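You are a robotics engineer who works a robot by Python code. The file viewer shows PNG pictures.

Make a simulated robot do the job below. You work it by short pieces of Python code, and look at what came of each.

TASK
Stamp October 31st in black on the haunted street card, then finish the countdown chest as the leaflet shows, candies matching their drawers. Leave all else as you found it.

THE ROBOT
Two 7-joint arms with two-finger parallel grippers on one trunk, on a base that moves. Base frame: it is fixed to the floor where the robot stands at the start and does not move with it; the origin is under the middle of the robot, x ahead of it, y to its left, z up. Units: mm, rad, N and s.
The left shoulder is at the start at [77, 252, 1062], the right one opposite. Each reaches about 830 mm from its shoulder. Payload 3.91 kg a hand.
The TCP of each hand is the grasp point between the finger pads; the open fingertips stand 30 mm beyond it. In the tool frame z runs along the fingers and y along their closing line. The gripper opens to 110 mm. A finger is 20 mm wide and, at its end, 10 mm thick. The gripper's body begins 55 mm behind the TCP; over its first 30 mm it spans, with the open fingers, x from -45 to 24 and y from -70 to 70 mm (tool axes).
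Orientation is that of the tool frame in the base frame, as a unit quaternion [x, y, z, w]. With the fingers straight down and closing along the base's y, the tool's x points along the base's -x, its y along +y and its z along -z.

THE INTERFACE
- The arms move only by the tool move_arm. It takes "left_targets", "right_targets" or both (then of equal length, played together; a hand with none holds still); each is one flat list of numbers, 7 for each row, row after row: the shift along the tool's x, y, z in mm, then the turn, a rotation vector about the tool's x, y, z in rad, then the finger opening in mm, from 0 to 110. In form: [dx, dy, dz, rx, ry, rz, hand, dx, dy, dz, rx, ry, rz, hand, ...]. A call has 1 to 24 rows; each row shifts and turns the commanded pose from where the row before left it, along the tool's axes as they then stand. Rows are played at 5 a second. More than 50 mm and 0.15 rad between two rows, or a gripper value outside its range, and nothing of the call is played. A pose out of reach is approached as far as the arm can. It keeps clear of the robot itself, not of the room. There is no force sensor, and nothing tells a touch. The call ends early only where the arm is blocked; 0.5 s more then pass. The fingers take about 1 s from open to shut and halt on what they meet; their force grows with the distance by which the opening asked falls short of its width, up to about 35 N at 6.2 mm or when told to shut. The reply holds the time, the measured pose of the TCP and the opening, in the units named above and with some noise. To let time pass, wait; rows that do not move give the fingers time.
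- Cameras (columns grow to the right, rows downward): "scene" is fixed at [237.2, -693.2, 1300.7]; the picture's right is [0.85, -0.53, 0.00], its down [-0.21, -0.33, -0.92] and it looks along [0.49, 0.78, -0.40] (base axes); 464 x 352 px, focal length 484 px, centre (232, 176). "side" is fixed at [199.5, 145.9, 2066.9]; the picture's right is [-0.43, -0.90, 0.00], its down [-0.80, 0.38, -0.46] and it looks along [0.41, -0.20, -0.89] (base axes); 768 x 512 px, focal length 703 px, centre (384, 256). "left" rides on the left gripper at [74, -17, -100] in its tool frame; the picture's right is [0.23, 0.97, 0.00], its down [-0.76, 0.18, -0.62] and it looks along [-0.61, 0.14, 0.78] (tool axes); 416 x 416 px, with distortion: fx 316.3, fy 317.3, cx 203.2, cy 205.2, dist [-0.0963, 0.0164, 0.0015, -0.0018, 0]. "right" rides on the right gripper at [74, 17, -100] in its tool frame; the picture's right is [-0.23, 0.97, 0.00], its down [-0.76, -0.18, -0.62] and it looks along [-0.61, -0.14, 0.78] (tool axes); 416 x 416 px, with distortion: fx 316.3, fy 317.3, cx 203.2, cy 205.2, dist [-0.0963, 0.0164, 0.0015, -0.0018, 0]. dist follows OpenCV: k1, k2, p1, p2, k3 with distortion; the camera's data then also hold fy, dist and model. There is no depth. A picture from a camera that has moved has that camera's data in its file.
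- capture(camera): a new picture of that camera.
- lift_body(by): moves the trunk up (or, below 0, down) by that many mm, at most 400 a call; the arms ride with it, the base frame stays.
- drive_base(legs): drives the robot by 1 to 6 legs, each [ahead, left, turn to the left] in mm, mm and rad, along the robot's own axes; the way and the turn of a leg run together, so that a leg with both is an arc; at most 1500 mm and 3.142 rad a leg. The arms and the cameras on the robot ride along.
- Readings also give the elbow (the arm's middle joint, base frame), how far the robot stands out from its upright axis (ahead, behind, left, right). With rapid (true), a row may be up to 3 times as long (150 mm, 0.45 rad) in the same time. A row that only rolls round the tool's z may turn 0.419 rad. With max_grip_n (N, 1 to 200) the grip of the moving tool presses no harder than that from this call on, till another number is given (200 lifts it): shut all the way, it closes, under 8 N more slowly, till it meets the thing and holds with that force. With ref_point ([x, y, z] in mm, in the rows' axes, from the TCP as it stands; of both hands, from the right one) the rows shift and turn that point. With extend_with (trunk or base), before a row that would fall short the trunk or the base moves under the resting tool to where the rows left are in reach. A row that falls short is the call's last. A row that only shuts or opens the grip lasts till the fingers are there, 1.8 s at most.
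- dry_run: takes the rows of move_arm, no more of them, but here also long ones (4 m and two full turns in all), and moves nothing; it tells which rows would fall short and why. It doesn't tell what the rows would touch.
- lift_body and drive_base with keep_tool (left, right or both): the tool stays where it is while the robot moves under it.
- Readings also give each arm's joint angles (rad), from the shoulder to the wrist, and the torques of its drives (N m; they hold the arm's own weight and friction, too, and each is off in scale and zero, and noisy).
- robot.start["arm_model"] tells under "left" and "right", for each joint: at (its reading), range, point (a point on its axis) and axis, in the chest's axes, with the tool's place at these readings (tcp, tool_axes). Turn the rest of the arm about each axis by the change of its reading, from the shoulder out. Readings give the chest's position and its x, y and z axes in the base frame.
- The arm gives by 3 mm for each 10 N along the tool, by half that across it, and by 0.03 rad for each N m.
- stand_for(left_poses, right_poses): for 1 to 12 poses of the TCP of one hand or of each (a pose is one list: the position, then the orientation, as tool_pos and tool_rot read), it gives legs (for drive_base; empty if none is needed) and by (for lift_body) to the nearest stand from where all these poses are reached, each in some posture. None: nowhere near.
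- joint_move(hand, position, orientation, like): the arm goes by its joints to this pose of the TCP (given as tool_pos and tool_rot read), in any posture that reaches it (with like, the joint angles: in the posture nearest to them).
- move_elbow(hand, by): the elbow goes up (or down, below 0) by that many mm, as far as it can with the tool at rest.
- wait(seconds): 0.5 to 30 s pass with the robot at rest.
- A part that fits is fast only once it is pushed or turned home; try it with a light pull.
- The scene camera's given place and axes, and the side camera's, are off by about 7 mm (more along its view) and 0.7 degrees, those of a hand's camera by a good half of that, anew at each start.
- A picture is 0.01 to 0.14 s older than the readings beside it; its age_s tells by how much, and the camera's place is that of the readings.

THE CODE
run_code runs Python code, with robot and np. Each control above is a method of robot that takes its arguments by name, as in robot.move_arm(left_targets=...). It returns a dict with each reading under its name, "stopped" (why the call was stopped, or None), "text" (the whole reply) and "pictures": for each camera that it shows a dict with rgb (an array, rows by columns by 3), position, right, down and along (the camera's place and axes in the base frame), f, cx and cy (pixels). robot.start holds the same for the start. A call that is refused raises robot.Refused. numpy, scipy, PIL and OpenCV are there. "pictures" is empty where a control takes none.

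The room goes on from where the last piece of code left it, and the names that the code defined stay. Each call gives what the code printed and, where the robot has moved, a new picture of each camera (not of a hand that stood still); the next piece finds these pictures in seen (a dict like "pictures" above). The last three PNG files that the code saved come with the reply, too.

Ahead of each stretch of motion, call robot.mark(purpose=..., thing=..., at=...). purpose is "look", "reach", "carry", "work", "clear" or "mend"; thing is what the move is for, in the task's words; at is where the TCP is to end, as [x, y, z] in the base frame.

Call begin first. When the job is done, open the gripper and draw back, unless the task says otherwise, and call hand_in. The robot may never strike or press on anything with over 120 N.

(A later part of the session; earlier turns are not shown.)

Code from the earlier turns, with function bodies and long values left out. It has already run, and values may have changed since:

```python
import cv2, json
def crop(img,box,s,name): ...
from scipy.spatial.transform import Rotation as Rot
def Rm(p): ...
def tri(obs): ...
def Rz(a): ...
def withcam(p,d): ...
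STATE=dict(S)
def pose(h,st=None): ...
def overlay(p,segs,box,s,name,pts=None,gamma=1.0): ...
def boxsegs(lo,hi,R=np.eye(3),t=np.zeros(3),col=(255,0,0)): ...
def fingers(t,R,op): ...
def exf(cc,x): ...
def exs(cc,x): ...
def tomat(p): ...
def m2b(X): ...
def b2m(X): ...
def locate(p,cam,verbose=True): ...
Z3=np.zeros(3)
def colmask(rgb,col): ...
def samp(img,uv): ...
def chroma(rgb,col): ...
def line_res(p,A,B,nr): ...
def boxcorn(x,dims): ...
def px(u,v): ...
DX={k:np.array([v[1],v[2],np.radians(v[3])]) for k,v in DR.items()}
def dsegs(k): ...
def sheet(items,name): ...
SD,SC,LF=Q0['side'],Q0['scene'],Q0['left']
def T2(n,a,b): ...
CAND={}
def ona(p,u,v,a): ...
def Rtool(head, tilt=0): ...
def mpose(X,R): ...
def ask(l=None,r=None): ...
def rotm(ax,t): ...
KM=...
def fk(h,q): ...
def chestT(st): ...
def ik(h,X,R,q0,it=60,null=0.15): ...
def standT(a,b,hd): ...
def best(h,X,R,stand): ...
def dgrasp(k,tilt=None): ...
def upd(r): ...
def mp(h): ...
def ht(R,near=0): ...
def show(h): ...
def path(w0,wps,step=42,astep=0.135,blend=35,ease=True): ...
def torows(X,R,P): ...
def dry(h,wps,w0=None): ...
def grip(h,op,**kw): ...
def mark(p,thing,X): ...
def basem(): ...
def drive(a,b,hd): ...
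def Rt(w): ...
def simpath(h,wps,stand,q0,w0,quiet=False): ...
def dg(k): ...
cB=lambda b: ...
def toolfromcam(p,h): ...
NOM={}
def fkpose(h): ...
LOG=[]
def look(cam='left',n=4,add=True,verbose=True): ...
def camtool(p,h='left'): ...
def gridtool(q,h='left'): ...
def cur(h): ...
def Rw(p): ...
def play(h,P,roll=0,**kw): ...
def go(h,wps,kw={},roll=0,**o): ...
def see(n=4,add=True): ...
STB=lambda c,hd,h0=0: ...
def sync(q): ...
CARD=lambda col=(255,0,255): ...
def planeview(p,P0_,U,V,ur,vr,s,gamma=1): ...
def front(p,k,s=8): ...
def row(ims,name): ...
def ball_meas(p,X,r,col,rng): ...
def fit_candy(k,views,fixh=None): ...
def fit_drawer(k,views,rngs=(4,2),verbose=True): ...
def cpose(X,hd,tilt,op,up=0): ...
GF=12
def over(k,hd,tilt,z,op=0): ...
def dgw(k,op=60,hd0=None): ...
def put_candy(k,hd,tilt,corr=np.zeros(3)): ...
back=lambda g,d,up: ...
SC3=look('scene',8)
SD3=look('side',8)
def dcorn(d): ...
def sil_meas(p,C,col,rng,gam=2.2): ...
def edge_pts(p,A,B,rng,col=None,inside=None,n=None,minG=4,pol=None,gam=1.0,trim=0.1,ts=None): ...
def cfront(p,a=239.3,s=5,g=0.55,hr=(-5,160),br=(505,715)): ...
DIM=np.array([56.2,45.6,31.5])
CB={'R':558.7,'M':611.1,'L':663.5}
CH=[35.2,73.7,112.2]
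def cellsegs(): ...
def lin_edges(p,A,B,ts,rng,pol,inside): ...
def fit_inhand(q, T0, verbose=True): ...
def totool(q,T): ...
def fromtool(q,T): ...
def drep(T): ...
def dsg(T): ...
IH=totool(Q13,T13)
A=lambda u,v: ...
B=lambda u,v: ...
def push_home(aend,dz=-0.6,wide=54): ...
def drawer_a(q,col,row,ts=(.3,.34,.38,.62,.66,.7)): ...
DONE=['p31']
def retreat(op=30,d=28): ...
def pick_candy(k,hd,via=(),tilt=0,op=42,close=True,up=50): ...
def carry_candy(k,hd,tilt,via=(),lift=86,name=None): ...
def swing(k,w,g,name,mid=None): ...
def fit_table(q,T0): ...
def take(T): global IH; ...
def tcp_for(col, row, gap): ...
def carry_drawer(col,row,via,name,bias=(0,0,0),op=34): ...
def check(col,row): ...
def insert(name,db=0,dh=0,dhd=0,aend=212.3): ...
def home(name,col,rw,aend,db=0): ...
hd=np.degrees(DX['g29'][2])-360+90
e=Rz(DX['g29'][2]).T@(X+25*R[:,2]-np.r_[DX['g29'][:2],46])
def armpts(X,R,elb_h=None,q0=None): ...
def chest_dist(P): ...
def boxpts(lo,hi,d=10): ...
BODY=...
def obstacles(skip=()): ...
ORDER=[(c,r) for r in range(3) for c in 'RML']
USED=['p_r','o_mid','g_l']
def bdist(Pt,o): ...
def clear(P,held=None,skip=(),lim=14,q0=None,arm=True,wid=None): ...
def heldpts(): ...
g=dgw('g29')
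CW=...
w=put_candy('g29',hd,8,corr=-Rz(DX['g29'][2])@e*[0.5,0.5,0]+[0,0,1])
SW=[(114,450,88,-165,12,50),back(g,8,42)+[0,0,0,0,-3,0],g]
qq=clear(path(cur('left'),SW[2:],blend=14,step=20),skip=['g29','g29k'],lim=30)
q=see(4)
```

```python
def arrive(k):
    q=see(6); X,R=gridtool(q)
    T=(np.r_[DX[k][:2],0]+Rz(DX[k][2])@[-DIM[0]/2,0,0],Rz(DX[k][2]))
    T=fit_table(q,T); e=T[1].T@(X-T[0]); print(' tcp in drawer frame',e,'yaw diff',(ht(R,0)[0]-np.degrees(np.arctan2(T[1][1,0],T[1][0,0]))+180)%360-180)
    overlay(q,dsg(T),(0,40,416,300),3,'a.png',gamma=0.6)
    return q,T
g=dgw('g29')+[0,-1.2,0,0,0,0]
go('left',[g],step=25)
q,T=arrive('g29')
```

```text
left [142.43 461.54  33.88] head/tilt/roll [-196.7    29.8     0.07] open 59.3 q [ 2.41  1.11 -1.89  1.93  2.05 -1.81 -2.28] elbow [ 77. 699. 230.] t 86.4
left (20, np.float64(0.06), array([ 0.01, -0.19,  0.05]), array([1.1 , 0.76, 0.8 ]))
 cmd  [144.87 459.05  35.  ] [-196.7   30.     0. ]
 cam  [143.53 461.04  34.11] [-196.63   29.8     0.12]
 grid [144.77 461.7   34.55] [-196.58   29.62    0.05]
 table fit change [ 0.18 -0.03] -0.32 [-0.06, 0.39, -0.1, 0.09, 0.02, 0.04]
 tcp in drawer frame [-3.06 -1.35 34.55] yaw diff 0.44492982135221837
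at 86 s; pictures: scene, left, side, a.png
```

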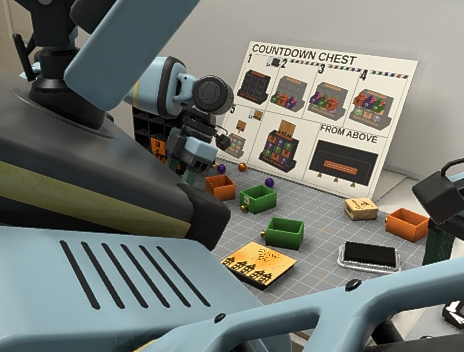

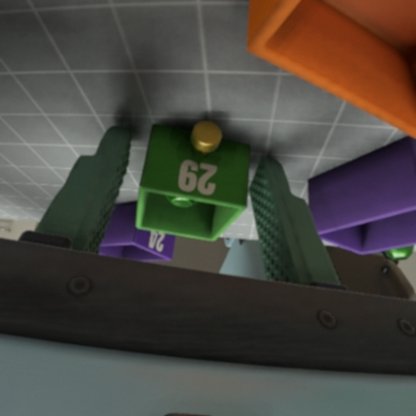

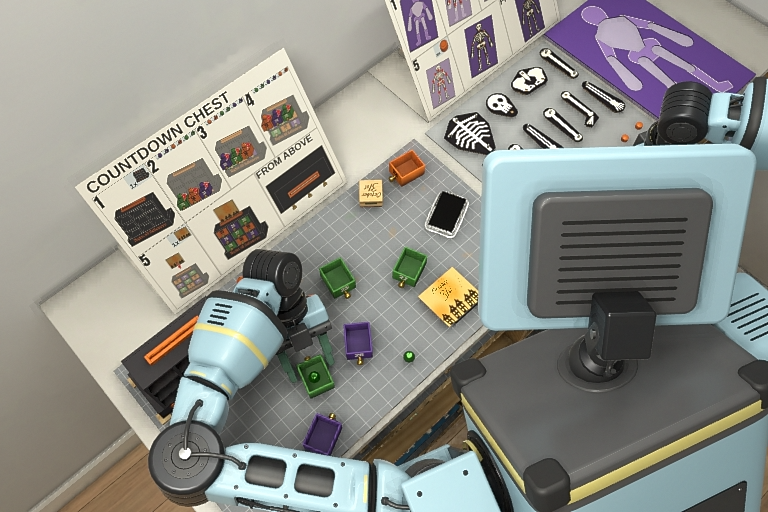

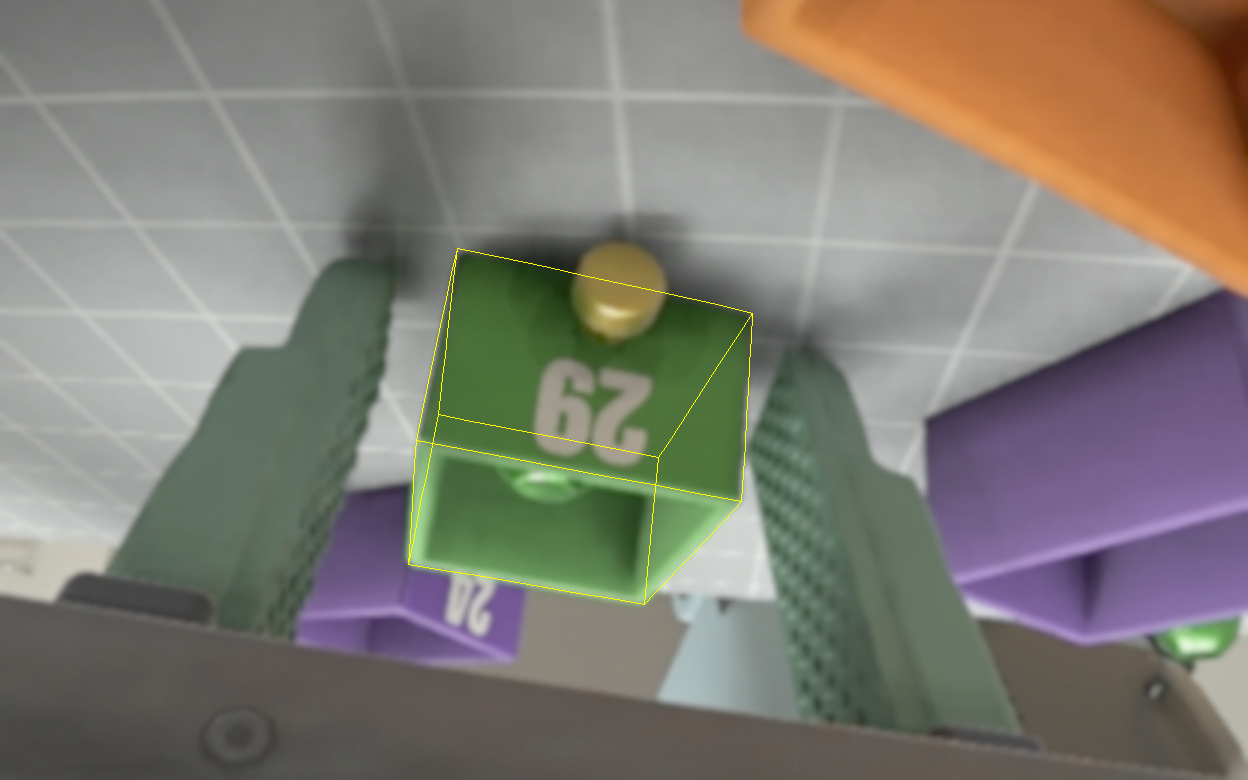

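```python
def take(T):
    global IH
    grip('left',34,max_grip_n=GF); q=see(8,add=False); X,R=gridtool(q)
    hd=np.radians(ht(R)[0]); Rd=Rz(hd); e=Rd.T@(T[0]-X); t=X+Rd@[e[0],0.25,0]; t[2]=0
    T2_=fit_table(q,(t,Rd)); e2=Rd.T@(T2_[0]-X); t=X+Rd@[e2[0],0.35,0]; t[2]=0
    IH=totool(q,(t,Rd)); print(' IH',IH[0],e2); return q
q=take(T); c=cur('left')
VIA=[(c[0]-6,c[1]-2,80,c[3],30,34),(92,440,112,-168,30,34),(92,520,110,-85,30,34),(135,635,86,-15,30,34)]
clear(path(c,VIA+[(156,663,73,0,30,34),(171,663,71,0,30,34)],blend=14,step=20),heldpts(),skip=['g29','g29k'],lim=25,wid=46); dry('left',VIA+[(156,663,73,0,30,34),(212,663,71,0,30,34)])
```

```text
left [142.4  461.45  33.88] head/tilt/roll [-196.67   29.8     0.18] open 45.6 q [ 2.41  1.12 -1.89  1.93  2.05 -1.81 -2.28] elbow [ 77. 699. 230.] t 87.7
left (25, np.float64(0.039), array([-0.03, -0.13,  0.06]), array([0.74, 0.49, 0.6 ]))
 cmd  [144.87 459.05  35.  ] [-196.7   30.     0. ]
 cam  [143.55 460.98  34.05] [-196.62   29.77    0.15]
 grid [144.38 461.33  34.38] [-196.56   29.63    0.14]
 table fit change [ 0.36 -0.02] 0.03 [-0.27, 0.41, -0.03, -0.04, -0.15, 1.1]
 IH [14.25  0.26 31.45] [  3.16   0.23 -34.38]
30 rows; close: ['held-chest 7@29', 'held-plinth 7@29', 'held-mat 11@0', 'fing-mat 15@0', 'held-oLK 17@27', 'cam-chest 22@6', 'forearm-chest 23@0'] ik err 0.0 margin 0.11 [ 2.57  2.02 -1.7   2.31  1.31 -1.47  0.61]
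7 rows: every row is in reach
at 88 s; pictures: scene, left, side
```

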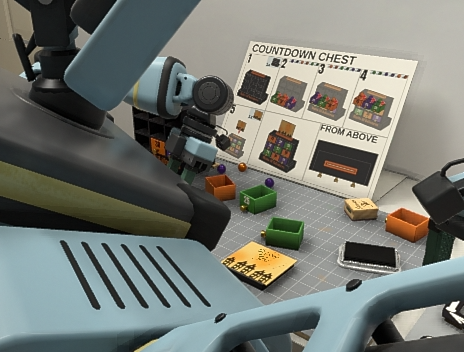

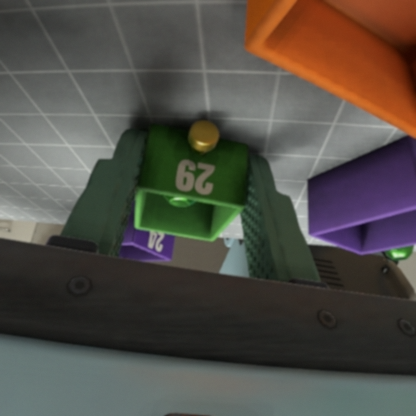

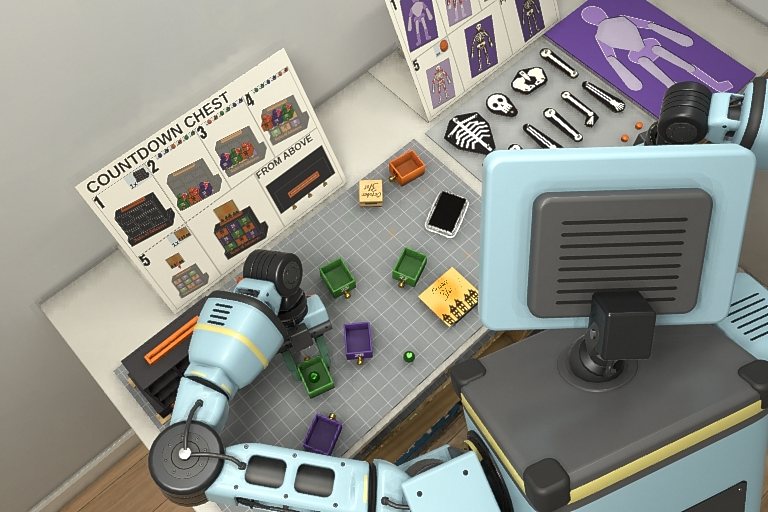

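```python
q,e=carry_drawer('L',0,VIA,'drawer 29 into the bottom left cell',bias=(0,-0.8,0))
```

```text
left [172.9  664.79  70.48] head/tilt/roll [-0.08 29.75 -0.06] open 45.6 q [ 2.45  2.01 -1.63  2.3   1.32 -1.41  0.61] elbow [-177.  815.  154.] t 94.3
left (27, np.float64(0.039), array([-0.04, -0.11,  0.01]), array([-0.89, -1.95, -0.33]))
 cmd  [173.44 662.35  70.83] [-0.   29.63  0.14]
 cam  [173.7  665.34  71.53] [ 0.09 29.53 -0.06]
 grid [172.9  663.37  71.41] [ 0.1  29.65 -0.11]
 drawer front-bottom [176.08 663.58  37.03] back-bottom [232.28 663.68  37.05] ypr [ 0.1  -0.02 -0.25]
 in-hand change [-0.26 -0.08 -0.01] [ 0.03  0.   -0.06] res [np.float64(0.0), np.float64(0.05), np.float64(-0.11), np.float64(0.02), np.float64(0.19), np.float64(-0.16)]
 drawer front-bottom [175.82 663.5   37.03] back-bottom [232.02 663.55  37.04] ypr [ 0.05 -0.02 -0.22]
 back end off the cell [-5.65  0.11  0.6 ]
at 94 s; pictures: scene, left, side, a.png
```

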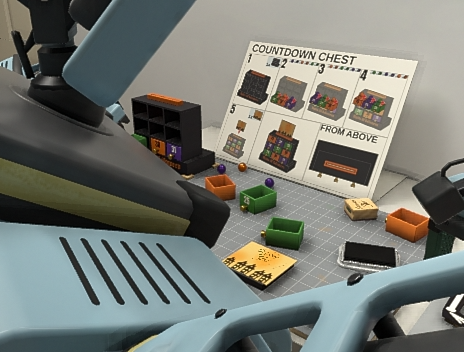

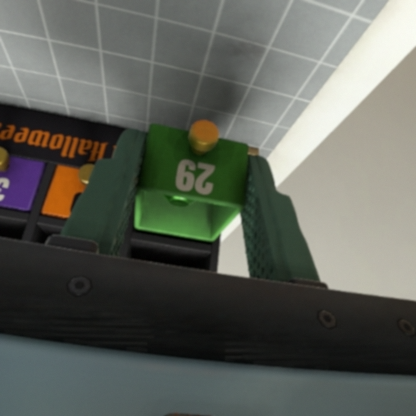

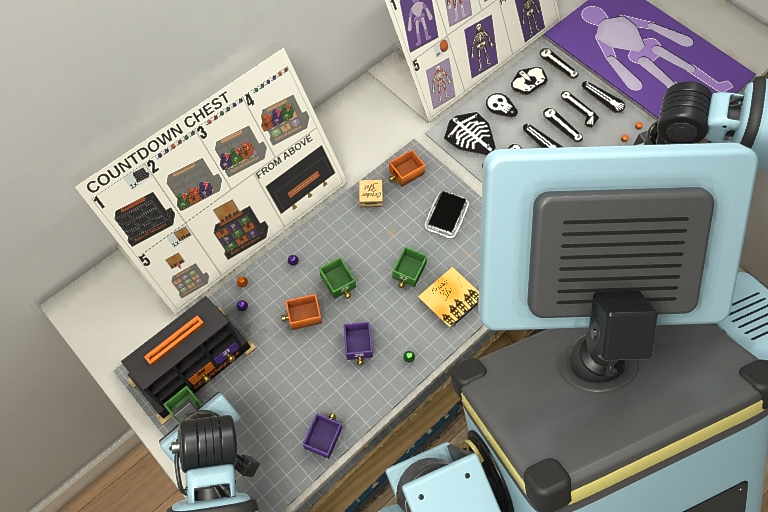

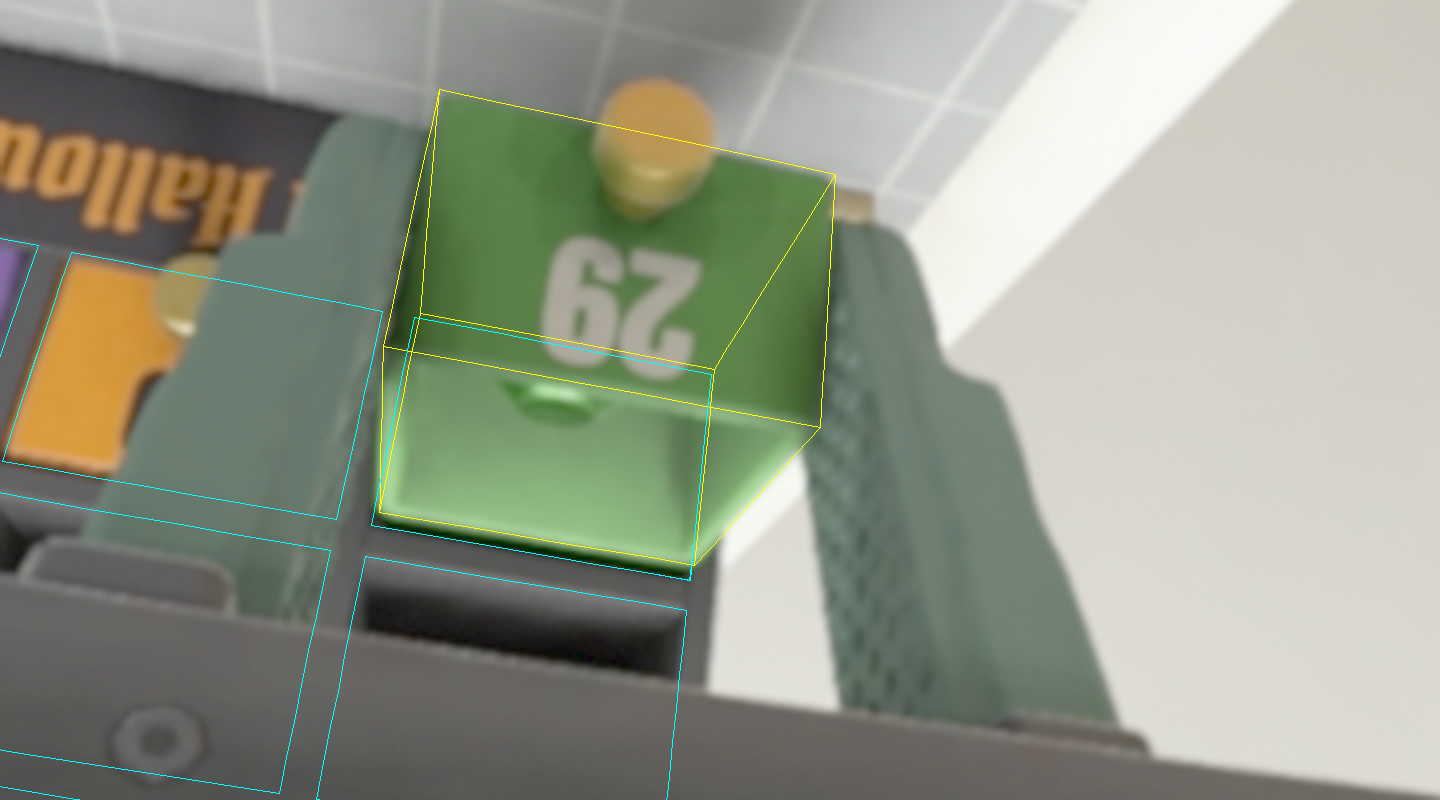

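```python
def slip(q0,q1):
    g=lambda q:cv2.cvtColor(q['rgb'],cv2.COLOR_RGB2GRAY).astype(np.float32)
    t=g(q0)[152:196,168:222]; r=cv2.matchTemplate(g(q1)[137:211,153:237],t,cv2.TM_CCOEFF_NORMED); v,u=np.unravel_index(r.argmax(),r.shape)
    print(' slip px',u-15,v-15,round(float(r.max()),2)); return max(abs(u-15),abs(v-15))
def seat(n,col,rw,q0,db=0,dh=0,dhd=0,aend=215.0):
    q1=insert('slide drawer %d into its cell'%n,db,dh,dhd)
    if slip(q0,q1)<=2 and abs(gridtool(q1)[0][0]-212.3)<3.2:
        return home('push drawer %d home'%n,col,rw,aend)
    print('CHECK'); return q1
q=seat(29,'L',0,q,db=0.1,dh=-0.3)
```

```text
left [210.95 664.55  69.68] head/tilt/roll [-0.18 29.89 -0.05] open 45.6 q [ 2.42  1.91 -1.65  2.18  1.31 -1.36  0.62] elbow [-143.  819.  169.] t 96.2
left (11, np.float64(0.067), array([-0.12, -0.02, -0.04]), array([-0.21, -0.56,  0.01]))
 cmd  [212.3  662.45  70.53] [-0.   29.63  0.14]
 cam  [210.95 664.33  70.37] [-0.13 29.64  0.04]
 grid [210.76 663.59  70.39] [-0.17 29.66 -0.08]
 drawer front-bottom [213.94 663.79  36.01] back-bottom [270.14 663.63  36.04] ypr [-0.17 -0.03 -0.23]
 dtorque [ 0.83  0.8  -0.45 -0.84 -0.35 -0.1   0.14]
 slip px 0 0 1.0
left [213.16 664.91  68.58] head/tilt/roll [-0.19 29.29  0.04] open 25.0 q [ 2.4   1.89 -1.63  2.17  1.32 -1.36  0.62] elbow [-139.  816.  173.] t 101.4
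left (13, np.float64(0.038), array([-0.03, -0.17,  0.05]), array([-0.91, -0.19,  0.88]))
 cmd  [215.   662.45  69.93] [-0.   29.63  0.  ]
 cam  [214.28 663.52  68.14] [-0.1  29.19 -0.1 ]
 grid [213.51 663.4   69.35] [-0.04 29.36 -0.14]
 dtorque [ 1.3  -0.9   0.95  0.02 -0.19  0.68 -0.13]
at 101 s; pictures: scene, left, side, a.png
```

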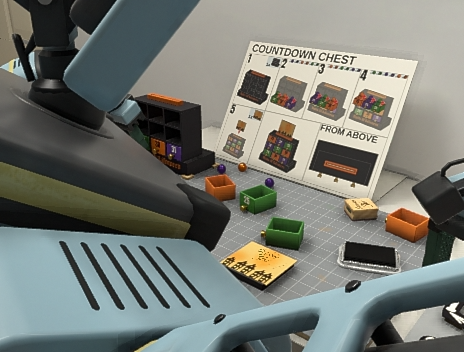

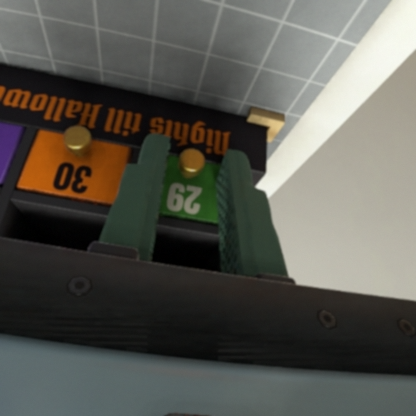

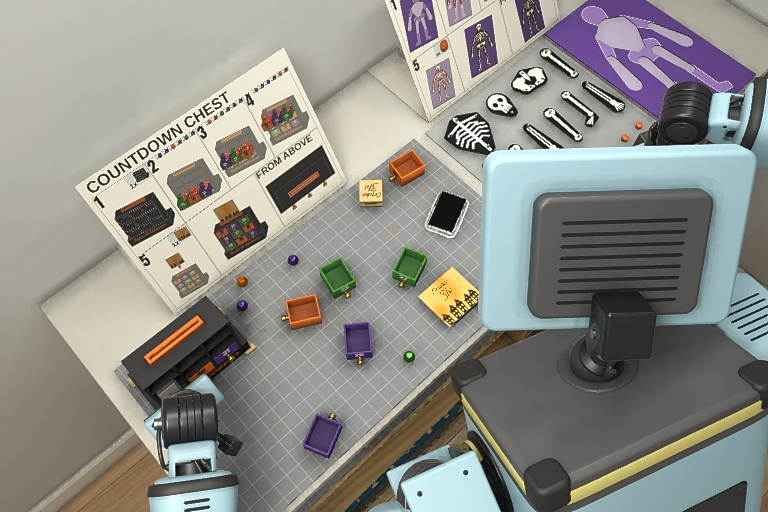

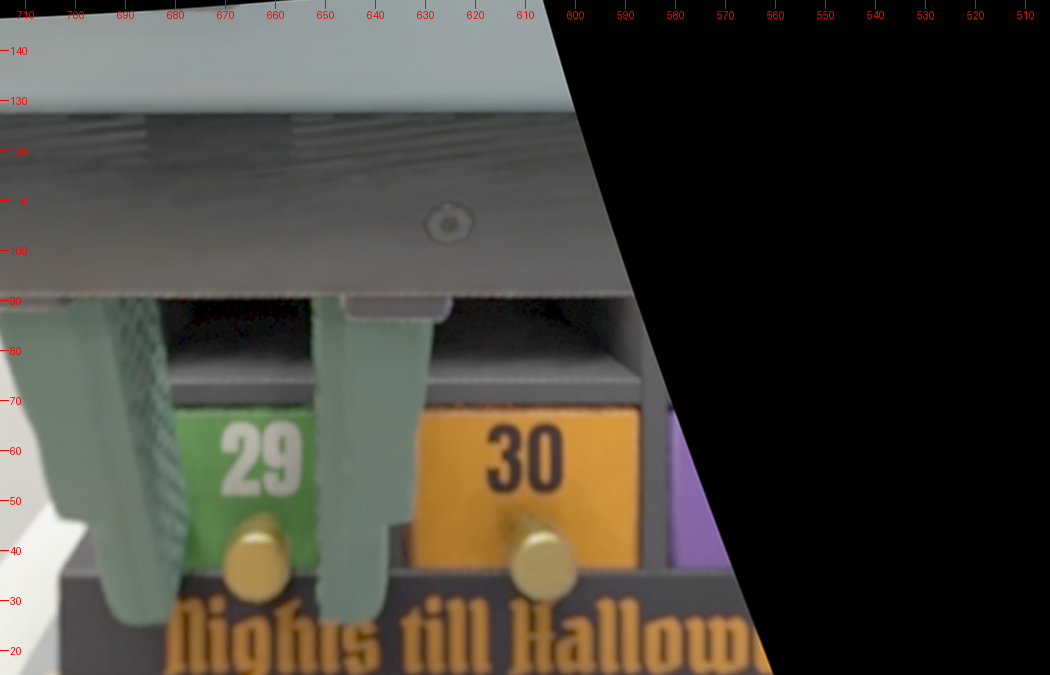

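```python
DONE.append('g29')
def raise_elbow(q,X,R,by):
    q=np.array(q); h0=armpts(X,R,q0=q)[2][3][2]; lo,hi=KM['left']['rg'].T; t,C=chestT(STATE)
    for i in range(200):
        x,r,P,Ax=fk('left',q); J=np.vstack([np.cross(Ax,x-P).T/300,Ax.T]); n=np.linalg.svd(J)[2][-1]
        e=lambda q:(C@fk('left',q)[2][3])[2]
        n*=np.sign(e(q+0.01*n)-e(q))*np.sign(by); q2,err,J2=armpts(X,R,q0=q+0.04*n)
        if err>1 or np.minimum(q2-lo,hi-q2).min()<0.14: break
        q=q2
        if abs(J2[3][2]-h0)>=abs(by): break
    return q,armpts(X,R,q0=q)[2][3]
for hd_,tl in [(-28.7,0),(-28.7,12),(10,10),(45,12)]:
    w=cpose(CAND['o_l'],hd_,tl,42,-1 if tl<5 else 0); u=w+[0,0,66,0,0,0]
    print('--',hd_,tl)
    P=path(cur('left'),[retreat(30),(150,560,100,0,20,36),(185,420,108,hd_/2,14,42),(270,400,104,hd_,tl,42),u],step=30)
    qq=clear(P,skip=['mat','g29K'],lim=25)
    for by in (0,90):
        q2,el=raise_elbow(qq,u[:3],Rtool(hd_,tl),by) if by else (qq,None); print(by,el,end=' '); clear(path(u,[w],step=20),skip=['mat','o_l'],lim=30,q0=q2)
row([front(l['q'],'oM') for l in LOG[12:14]],'a.png')
```

```text
-- -28.7 0
16 rows; close: ['fing-chest 15@0', 'fing-oLK 19@1', 'fing-plinth 22@0'] ik err 0.0 margin 0.11 [ 2.34  0.92 -1.59  1.38  1.67 -1.74  0.29]
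0 None 5 rows; close: ['forearm-holder 1@4', 'forearm-chest 10@4', 'fing-leaflet 14@4', 'body-leaflet 15@4', 'cam-chest 28@2', 'fing-p_l 29@4'] ik err 0.0 margin 0.29 [ 2.24  0.95 -1.63  1.42  1.63 -1.61  0.31]
90 [ 93.27 625.12 328.81] 5 rows; close: ['fing-leaflet 14@4', 'body-leaflet 15@4', 'cam-chest 28@2', 'fing-p_l 29@4'] ik err 0.0 margin 0.16 [ 2.71  0.8  -2.41  1.42  2.03 -1.26  0.21]
-- -28.7 12
16 rows; close: ['fing-chest 15@0', 'fing-oLK 19@1', 'fing-plinth 22@0', 'cam-chest 24@15'] ik err 0.0 margin 0.11 [ 2.33  1.06 -1.56  1.58  1.6  -1.56  0.36]
0 None 5 rows; close: ['forearm-holder 0@4', 'forearm-chest 8@4', 'cam-chest 14@3', 'fing-leaflet 15@4', 'flange-chest 18@4', 'body-chest 19@4', 'fing-p_l 26@4'] ik err 0.0 margin 0.47 [ 2.23  1.08 -1.61  1.63  1.54 -1.42  0.38]
90 [ 72.86 673.73 307.68] 5 rows; close: ['cam-chest 14@3', 'fing-leaflet 15@4', 'flange-chest 18@4', 'body-chest 19@4', 'forearm-holder 25@4', 'fing-p_l 26@4', 'forearm-chest 27@4'] ik err 0.0 margin 0.16 [ 2.72  0.98 -2.31  1.63  1.81 -1.13  0.35]
-- 10 10
16 rows; close: ['fing-chest 15@0', 'body-chest 15@15', 'fing-oLK 19@1', 'fing-plinth 22@0'] ik err 0.0 margin 0.11 [ 2.35  0.99 -1.58  1.56  1.53 -1.65  1.07]
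0 None 5 rows; close: ['forearm-holder 5@4', 'fing-p_l 9@4', 'forearm-chest 10@4', 'body-chest 14@2', 'fing-leaflet 23@4'] ik err 0.0 margin 0.37 [ 2.24  1.02 -1.63  1.61  1.47 -1.52  1.1 ]
90 [ 82.5  652.78 318.18] 5 rows; close: ['fing-p_l 9@4', 'body-chest 14@2', 'fing-leaflet 23@4'] ik err 0.0 margin 0.17 [ 2.71  0.9  -2.32  1.61  1.76 -1.21  1.08]
-- 45 12
16 rows; close: ['fing-chest 15@0', 'fing-oLK 19@1', 'body-chest 22@15', 'fing-plinth 22@0'] ik err 0.0 margin 0.11 [ 2.35  0.93 -1.6   1.53  1.49 -1.75  1.69]
0 None 5 rows; close: ['fing-p_l 4@4', 'forearm-holder 8@4', 'forearm-chest 10@4', 'fing-leaflet 11@4', 'body-chest 18@3', 'body-leaflet 23@4'] ik err 0.0 margin 0.28 [ 2.25  0.95 -1.65  1.57  1.43 -1.62  1.73]
90 [ 90.79 628.7  329.94] 5 rows; close: ['fing-p_l 4@4', 'fing-leaflet 11@4', 'body-chest 18@3', 'body-leaflet 23@4'] ik err 0.0 margin 0.16 [ 2.71  0.81 -2.36  1.57  1.76 -1.27  1.72]
at 101 s; pictures: a.png
```

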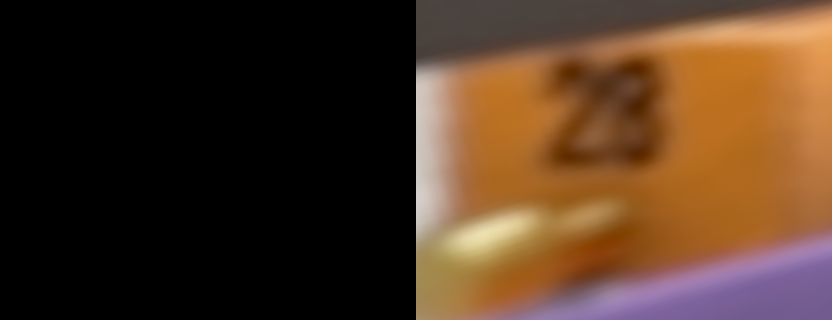

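```python
hd=np.degrees(DX['oM'][2])+90
w=cpose(CAND['o_l'],hd,4,38,-1); u=w+[0,0,62,0,0,0]; mark('reach','orange candy',w)
go('left',[retreat(30),(150,560,100,0,20,36),(190,420,106,hd/2,12,38),(280,410,102,hd,4,38),u],blend=40)
r=upd(robot.move_elbow(hand='left',by=80)); show('left')
q=see(); fit_candy('o_l',[q,SD3],10)
clear(path(cur('left'),[w],step=20),skip=['mat','o_l'],lim=35);
```

```text
left [344.39 456.2   94.08] head/tilt/roll [-28.82   3.85  -0.42] open 38.1 q [ 2.35  0.98 -1.62  1.44  1.66 -1.66  0.3 ] elbow [101. 661. 233.] t 104.2
left [344.65 456.01  94.38] head/tilt/roll [-28.7    3.95  -0.3 ] open 38.1 q [ 2.75  0.89 -2.26  1.45  1.96 -1.38  0.24] elbow [ 86. 648. 312.] t 105.8
left (23, np.float64(0.041), array([ 0.06,  0.12, -0.01]), array([ 0.69, -0.61,  0.02]))
 cmd  [343.91 452.25  95.94] [-28.69   4.     0.  ]
 cam  [344.67 454.41  94.94] [-28.57   3.95  -0.27]
 grid [345.15 453.87  94.77] [-28.58   3.82  -0.28]
o_l [345.61 451.7   10.     9.98] [19, 24]
5 rows; close: ['fing-leaflet 15@4', 'body-leaflet 20@4', 'cam-chest 23@4', 'fing-p_l 27@4', 'forearm-holder 35@4'] ik err 0.0 margin 0.23 [ 2.66  0.89 -2.29  1.49  1.91 -1.25  0.27]
at 106 s; pictures: scene, left, side
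```

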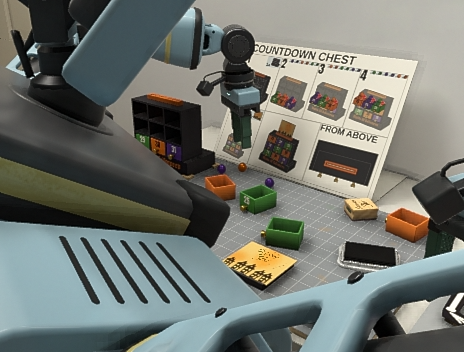

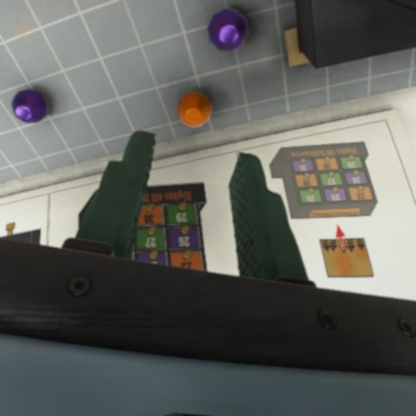

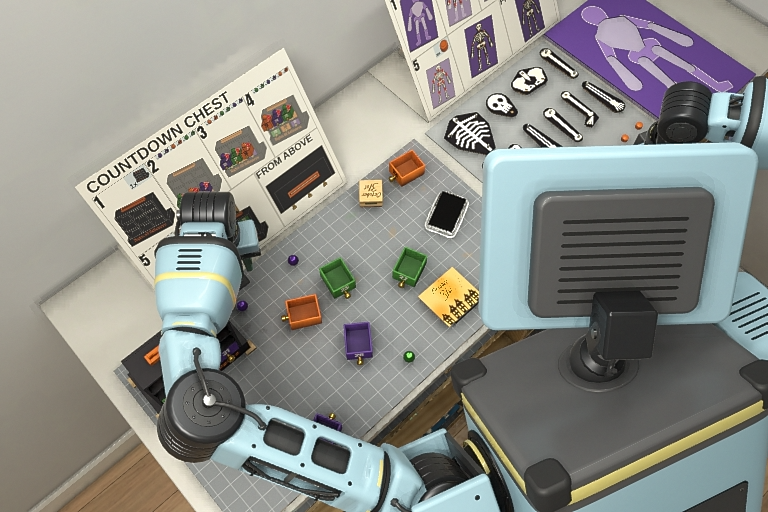

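```python
q_leaf=q
w=cpose(CAND['o_l'],hd,4,38,-1)+[-0.3,-0.8,0.3,0,0,0]
go('left',[w],step=24)
q=see(); X,R=gridtool(q); e=R.T@(CAND['o_l']-X); print(e)
if abs(e[0])<4 and abs(e[1])<4 and 21<e[2]<27: grip('left',8,max_grip_n=GF); USED.append('o_l')
c=cur('left')
clear(path(c,[(c[0]-3,c[1]-3,88,c[3],4,8),over('oM',hd,4,64,8),over('oM',hd,4,46,8),over('oM',hd,4,19,8)],step=20),skip=['mat','oM'],lim=30)
crop(np.rot90(q_leaf['rgb'],2).copy(),(20,120,300,290),5,'a.png')
```

```text
left [342.81 453.13  34.28] head/tilt/roll [-28.57   3.93  -0.19] open 38.1 q [ 2.55  0.95 -2.11  1.49  1.81 -1.34  0.3 ] elbow [100. 660. 266.] t 107.1
left (15, np.float64(0.046), array([0.  , 0.01, 0.06]), array([-0.39,  0.76, -0.81]))
 cmd  [343.84 451.71  34.24] [-28.69   4.     0.  ]
 cam  [343.73 451.81  34.34] [-28.58   3.88  -0.25]
 grid [343.35 452.65  33.5 ] [-28.52   3.86  -0.26]
[-0.84  0.35 23.61]
left [342.87 453.01  34.58] head/tilt/roll [-28.57   3.94  -0.3 ] open 19.8 q [ 2.55  0.95 -2.11  1.49  1.81 -1.34  0.3 ] elbow [ 98. 655. 267.] t 108.7
12 rows; close: ['fing-oMk 14@11', 'body-chest 21@4', 'cam-chest 25@0', 'fing-p_l 25@0', 'body-leaflet 27@0', 'fing-leaflet 28@0'] ik err 0.0 margin 0.22 [ 2.68  1.05 -2.12  2.01  1.74 -1.35  0.72]
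at 109 s; pictures: scene, left, side, a.png
```

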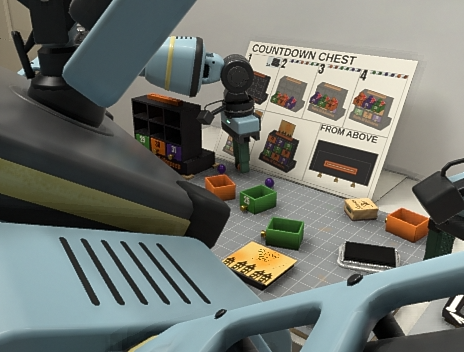

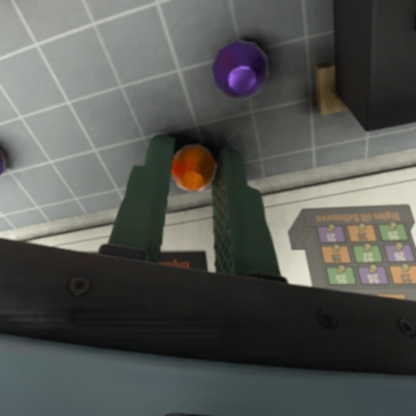

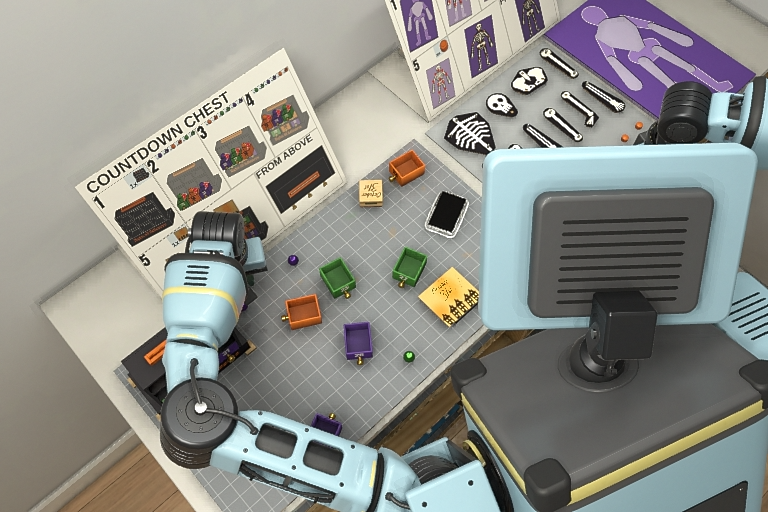

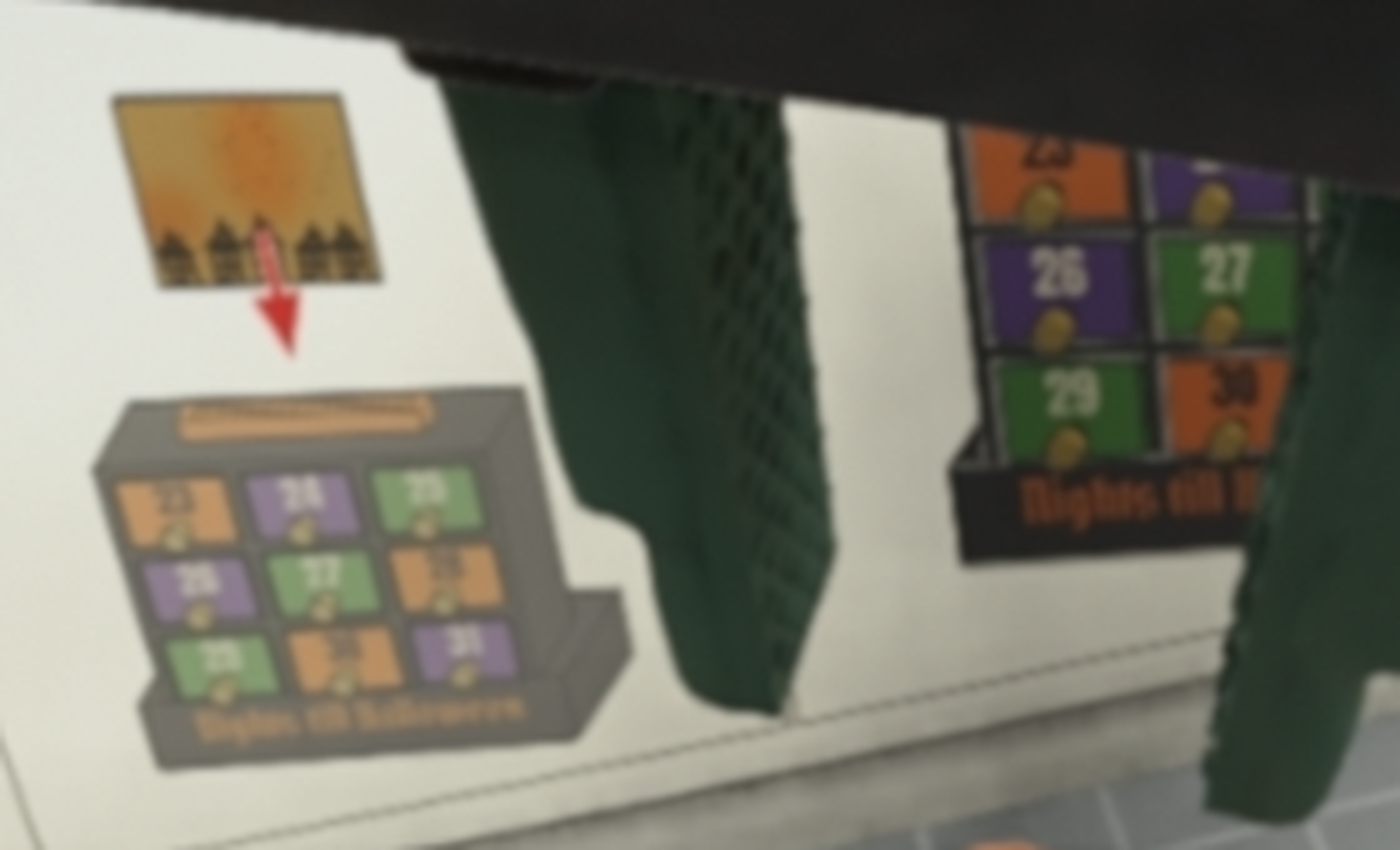

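```python
SC4=look('scene',6); SD4=look('side',6); X,R=gridtool(q)
sg=boxsegs((60,-38,-128),(100,2,-88),R,X)+boxsegs((-45,-70,-85),(24,70,-55),R,X,(0,255,0))
overlay(SC4,sg,(185,60,275,180),9,'a.png',gamma=0.6)
A=lambda u,v:(110+u/9,285+v/9); B=lambda u,v:(125+u/12,85+v/12)
for n,a,b in [('holder FR',(848,335),(640,205)),('holder BR',(793,270),(700,188)),('holder FL',(370,712),(265,113)),('holder BL',(303,645),(335,92))]: print(n,*tri([(SD,*A(*a)),(SC3,*B(*b))]))
l=[l for l in LOG if abs(gridtool(l['q'])[0][1]-664.3)<1.5 and abs(gridtool(l['q'])[0][0]-120)<2]; print(len(l))
Xr,Rr=mp('right'); overlay(SC4,boxsegs((60,-2,-128),(100,38,-88),Rr,Xr),(390,130,464,270),8,'b.png',gamma=0.6);
```

```text
scene (104, np.float64(0.03), array([-0.04, -0.01, -0.06]), array([-0.23,  1.19, -0.07]))
side (359, np.float64(0.035), array([0.02, 0.03, 0.01]), array([ 0.46, -0.36,  0.53]))
holder FR [258.63 559.3  159.92] [[-0.0, -0.2], [-0.2, 0.1]]
holder BR [274.44 559.44 160.03] [[0.0, 0.1], [0.1, -0.0]]
holder FL [257.8  659.03 160.72] [[-0.0, -0.1], [-0.1, 0.0]]
holder BL [275.75 660.35 160.91] [[-0.0, -0.5], [-0.3, 0.1]]
1
at 109 s; pictures: a.png, b.png
```

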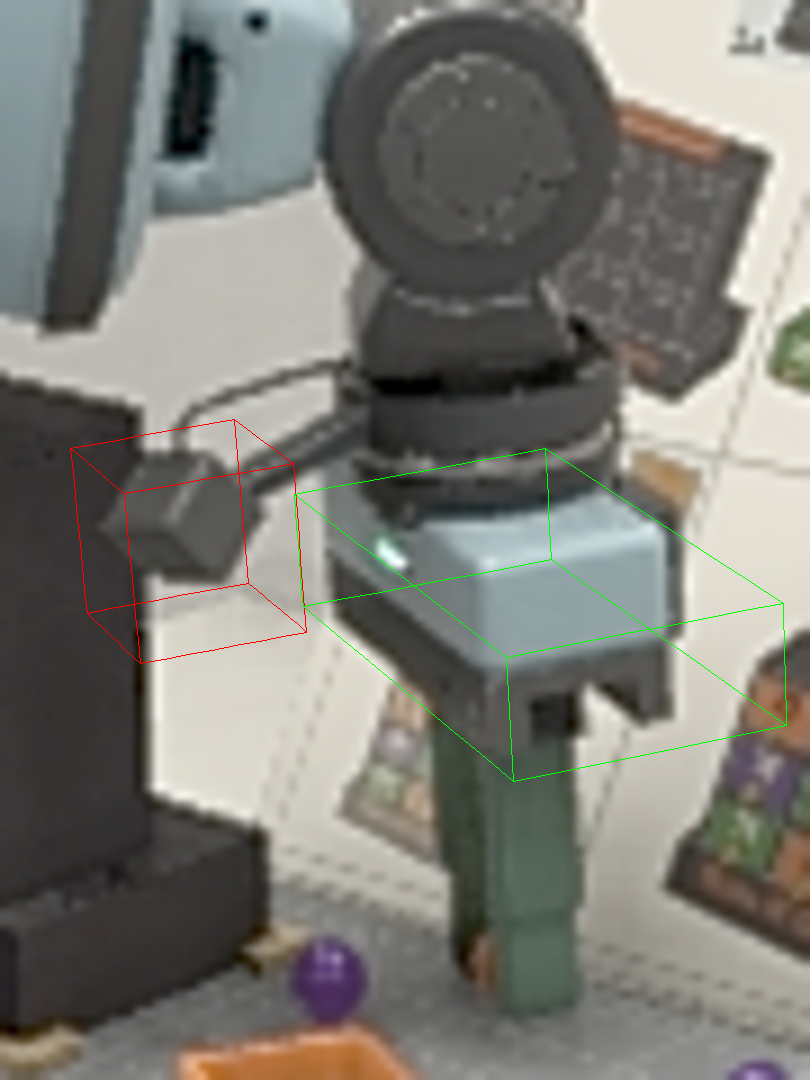

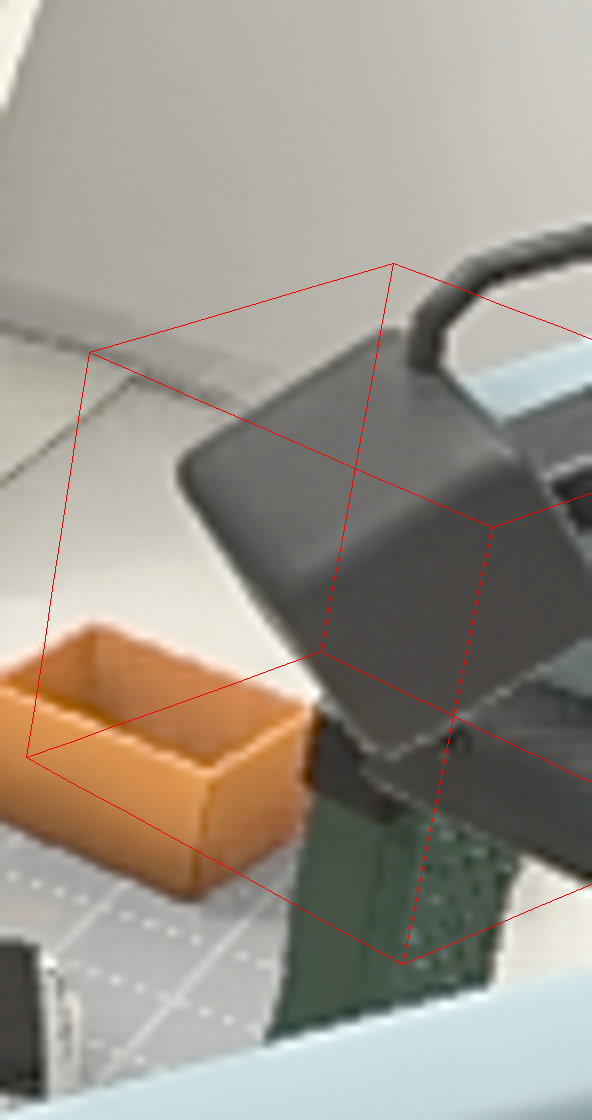

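```python
Rc=Rm(NOM['left']); BODY['cam']=np.vstack([boxpts((-14,-14,-27),(14,14,1),7)@Rc+[74,-17,-100],boxpts((24,-24,-135),(65,-6,-108))])
print(BODY['cam'].min(0),BODY['cam'].max(0))
q,e=carry_candy('oM',hd,4,name='orange candy into drawer 28',lift=88)
```

```text
[  24.    -36.92 -135.  ] [104.22  -0.75 -90.49]
left [219.84 410.81  70.38] head/tilt/roll [-28.69   4.15  -0.05] open 19.8 q [ 2.6   1.09 -1.93  2.    1.74 -1.48  0.72] elbow [ 72. 695. 267.] t 110.4
left (34, np.float64(0.038), array([0.19, 0.03, 0.03]), array([0.78, 0.25, 0.52]))
 cmd  [218.14 408.78  69.94] [-28.69   4.     0.  ]
 cam  [218.65 408.15  70.14] [-28.58   4.2   -0.07]
 grid [219.4  408.76  70.54] [-28.55   4.08   0.08]
oM [220.2  408.08] -119.2 moved [0.6  0.11] -0.6 35 0.14
 candy off the middle [-0.63  1.15  0.6 ]
at 110 s; pictures: scene, left, side, a.png
```

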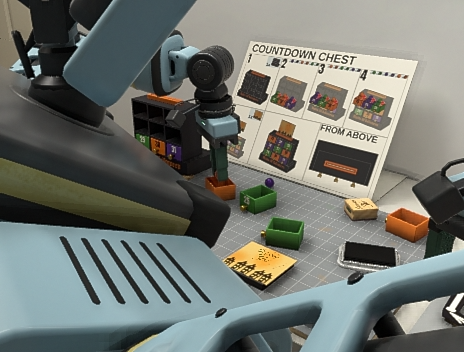

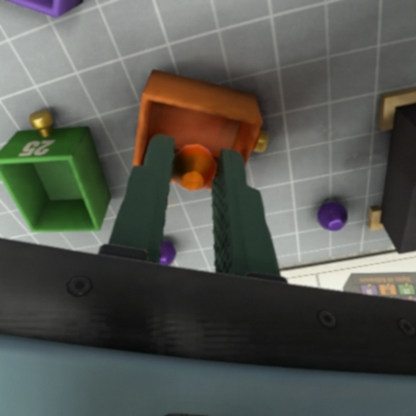

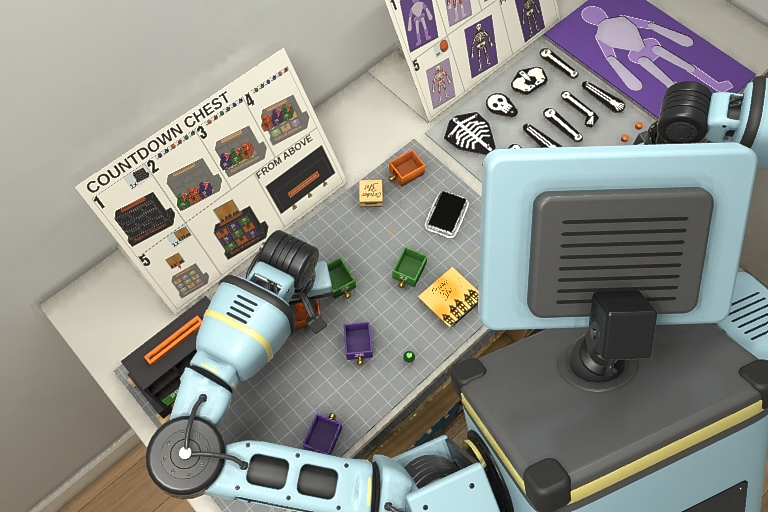

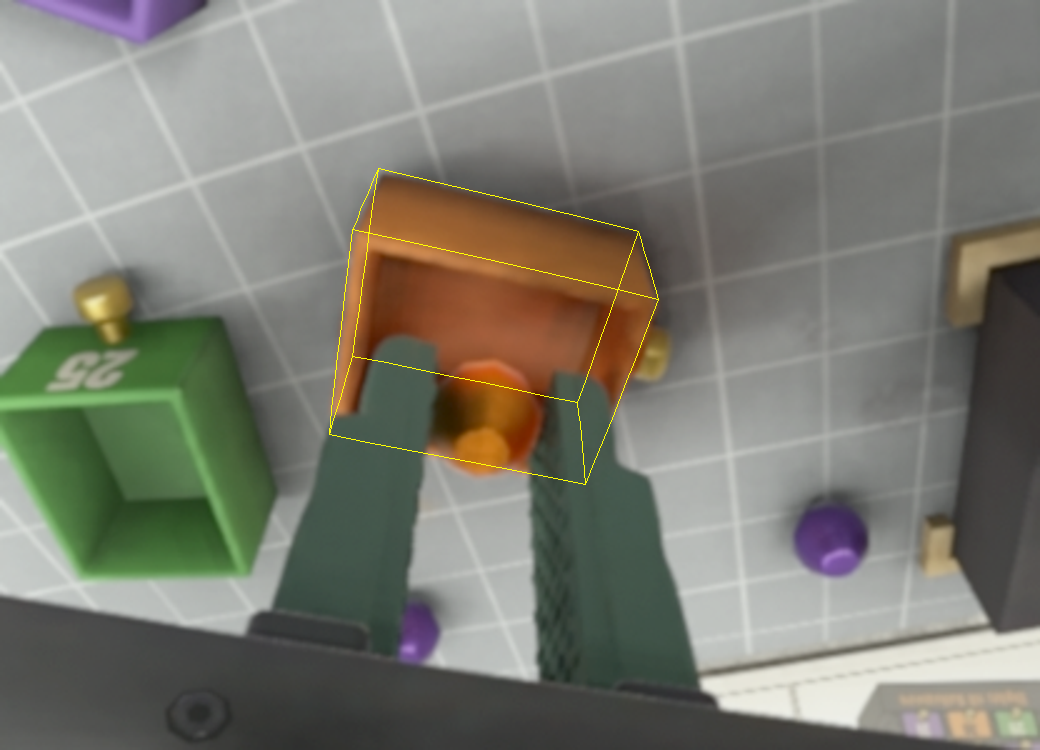

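```python
w=put_candy('oM',hd,4,corr=-Rz(DX['oM'][2])@e*[0.5,0.5,0])
x=DX['oM']; g=np.r_[np.r_[x[:2],0]+Rz(x[2])@[-28.1+12,0,41],np.degrees(x[2]),-3,60]
mark('reach','drawer 28',g)
SW=[(w[0],w[1],78,w[3],w[4],24.5),(221,410,82,-80,0,50),g+[0,0,36,0,0,0]]
qq=clear(path(cur('left'),SW+[g],blend=14,step=15),skip=['oM','oMk','mat'],lim=25)
go('left',SW,blend=14); q=see(8); fit_drawer('oM',[q,SD4])
SC4=look('scene',6); X,R=gridtool(q)
cs=boxsegs((-14,-14,-27),(14,14,1),R@Rc.T,X+R@[74,-17,-100])
overlay(SC4,cs,(160,60,260,200),7,'a.png',gamma=0.6); row([front(q,'oM',10)],'b.png')
```

```text
left [217.76 411.88  44.48] head/tilt/roll [-28.57   4.16  -0.17] open 25.0 q [ 2.54  1.1  -1.94  2.02  1.69 -1.43  0.73] elbow [ 74. 696. 258.] t 111.8
17 rows; close: ['cam-chest 12@16'] ik err 0.0 margin 0.38 [ 2.48  1.06 -1.89  1.95  1.68 -1.53 -0.88]
left [225.84 424.02  78.08] head/tilt/roll [-118.69   -2.95    0.19] open 59.9 q [ 2.56  1.07 -1.86  1.94  1.75 -1.61 -0.89] elbow [ 79. 689. 260.] t 115.3
left (60, np.float64(0.042), array([ 0.08, -0.1 , -0.05]), array([-0.32, -0.42,  0.61]))
 cmd  [227.33 422.1   77.  ] [-118.69   -3.      0.  ]
 cam  [226.25 423.35  78.  ] [-118.57   -2.84    0.21]
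 grid [226.06 423.1   78.47] [-118.61   -2.96    0.26]
oM [220.12 407.86] -119.2 moved [ 0.52 -0.11] -0.5 50 0.17
scene (105, np.float64(0.042), array([ 0.02,  0.01, -0.02]), array([-0.07,  0.11, -0.04]))
at 115 s; pictures: scene, left, side, a.png, b.png
```

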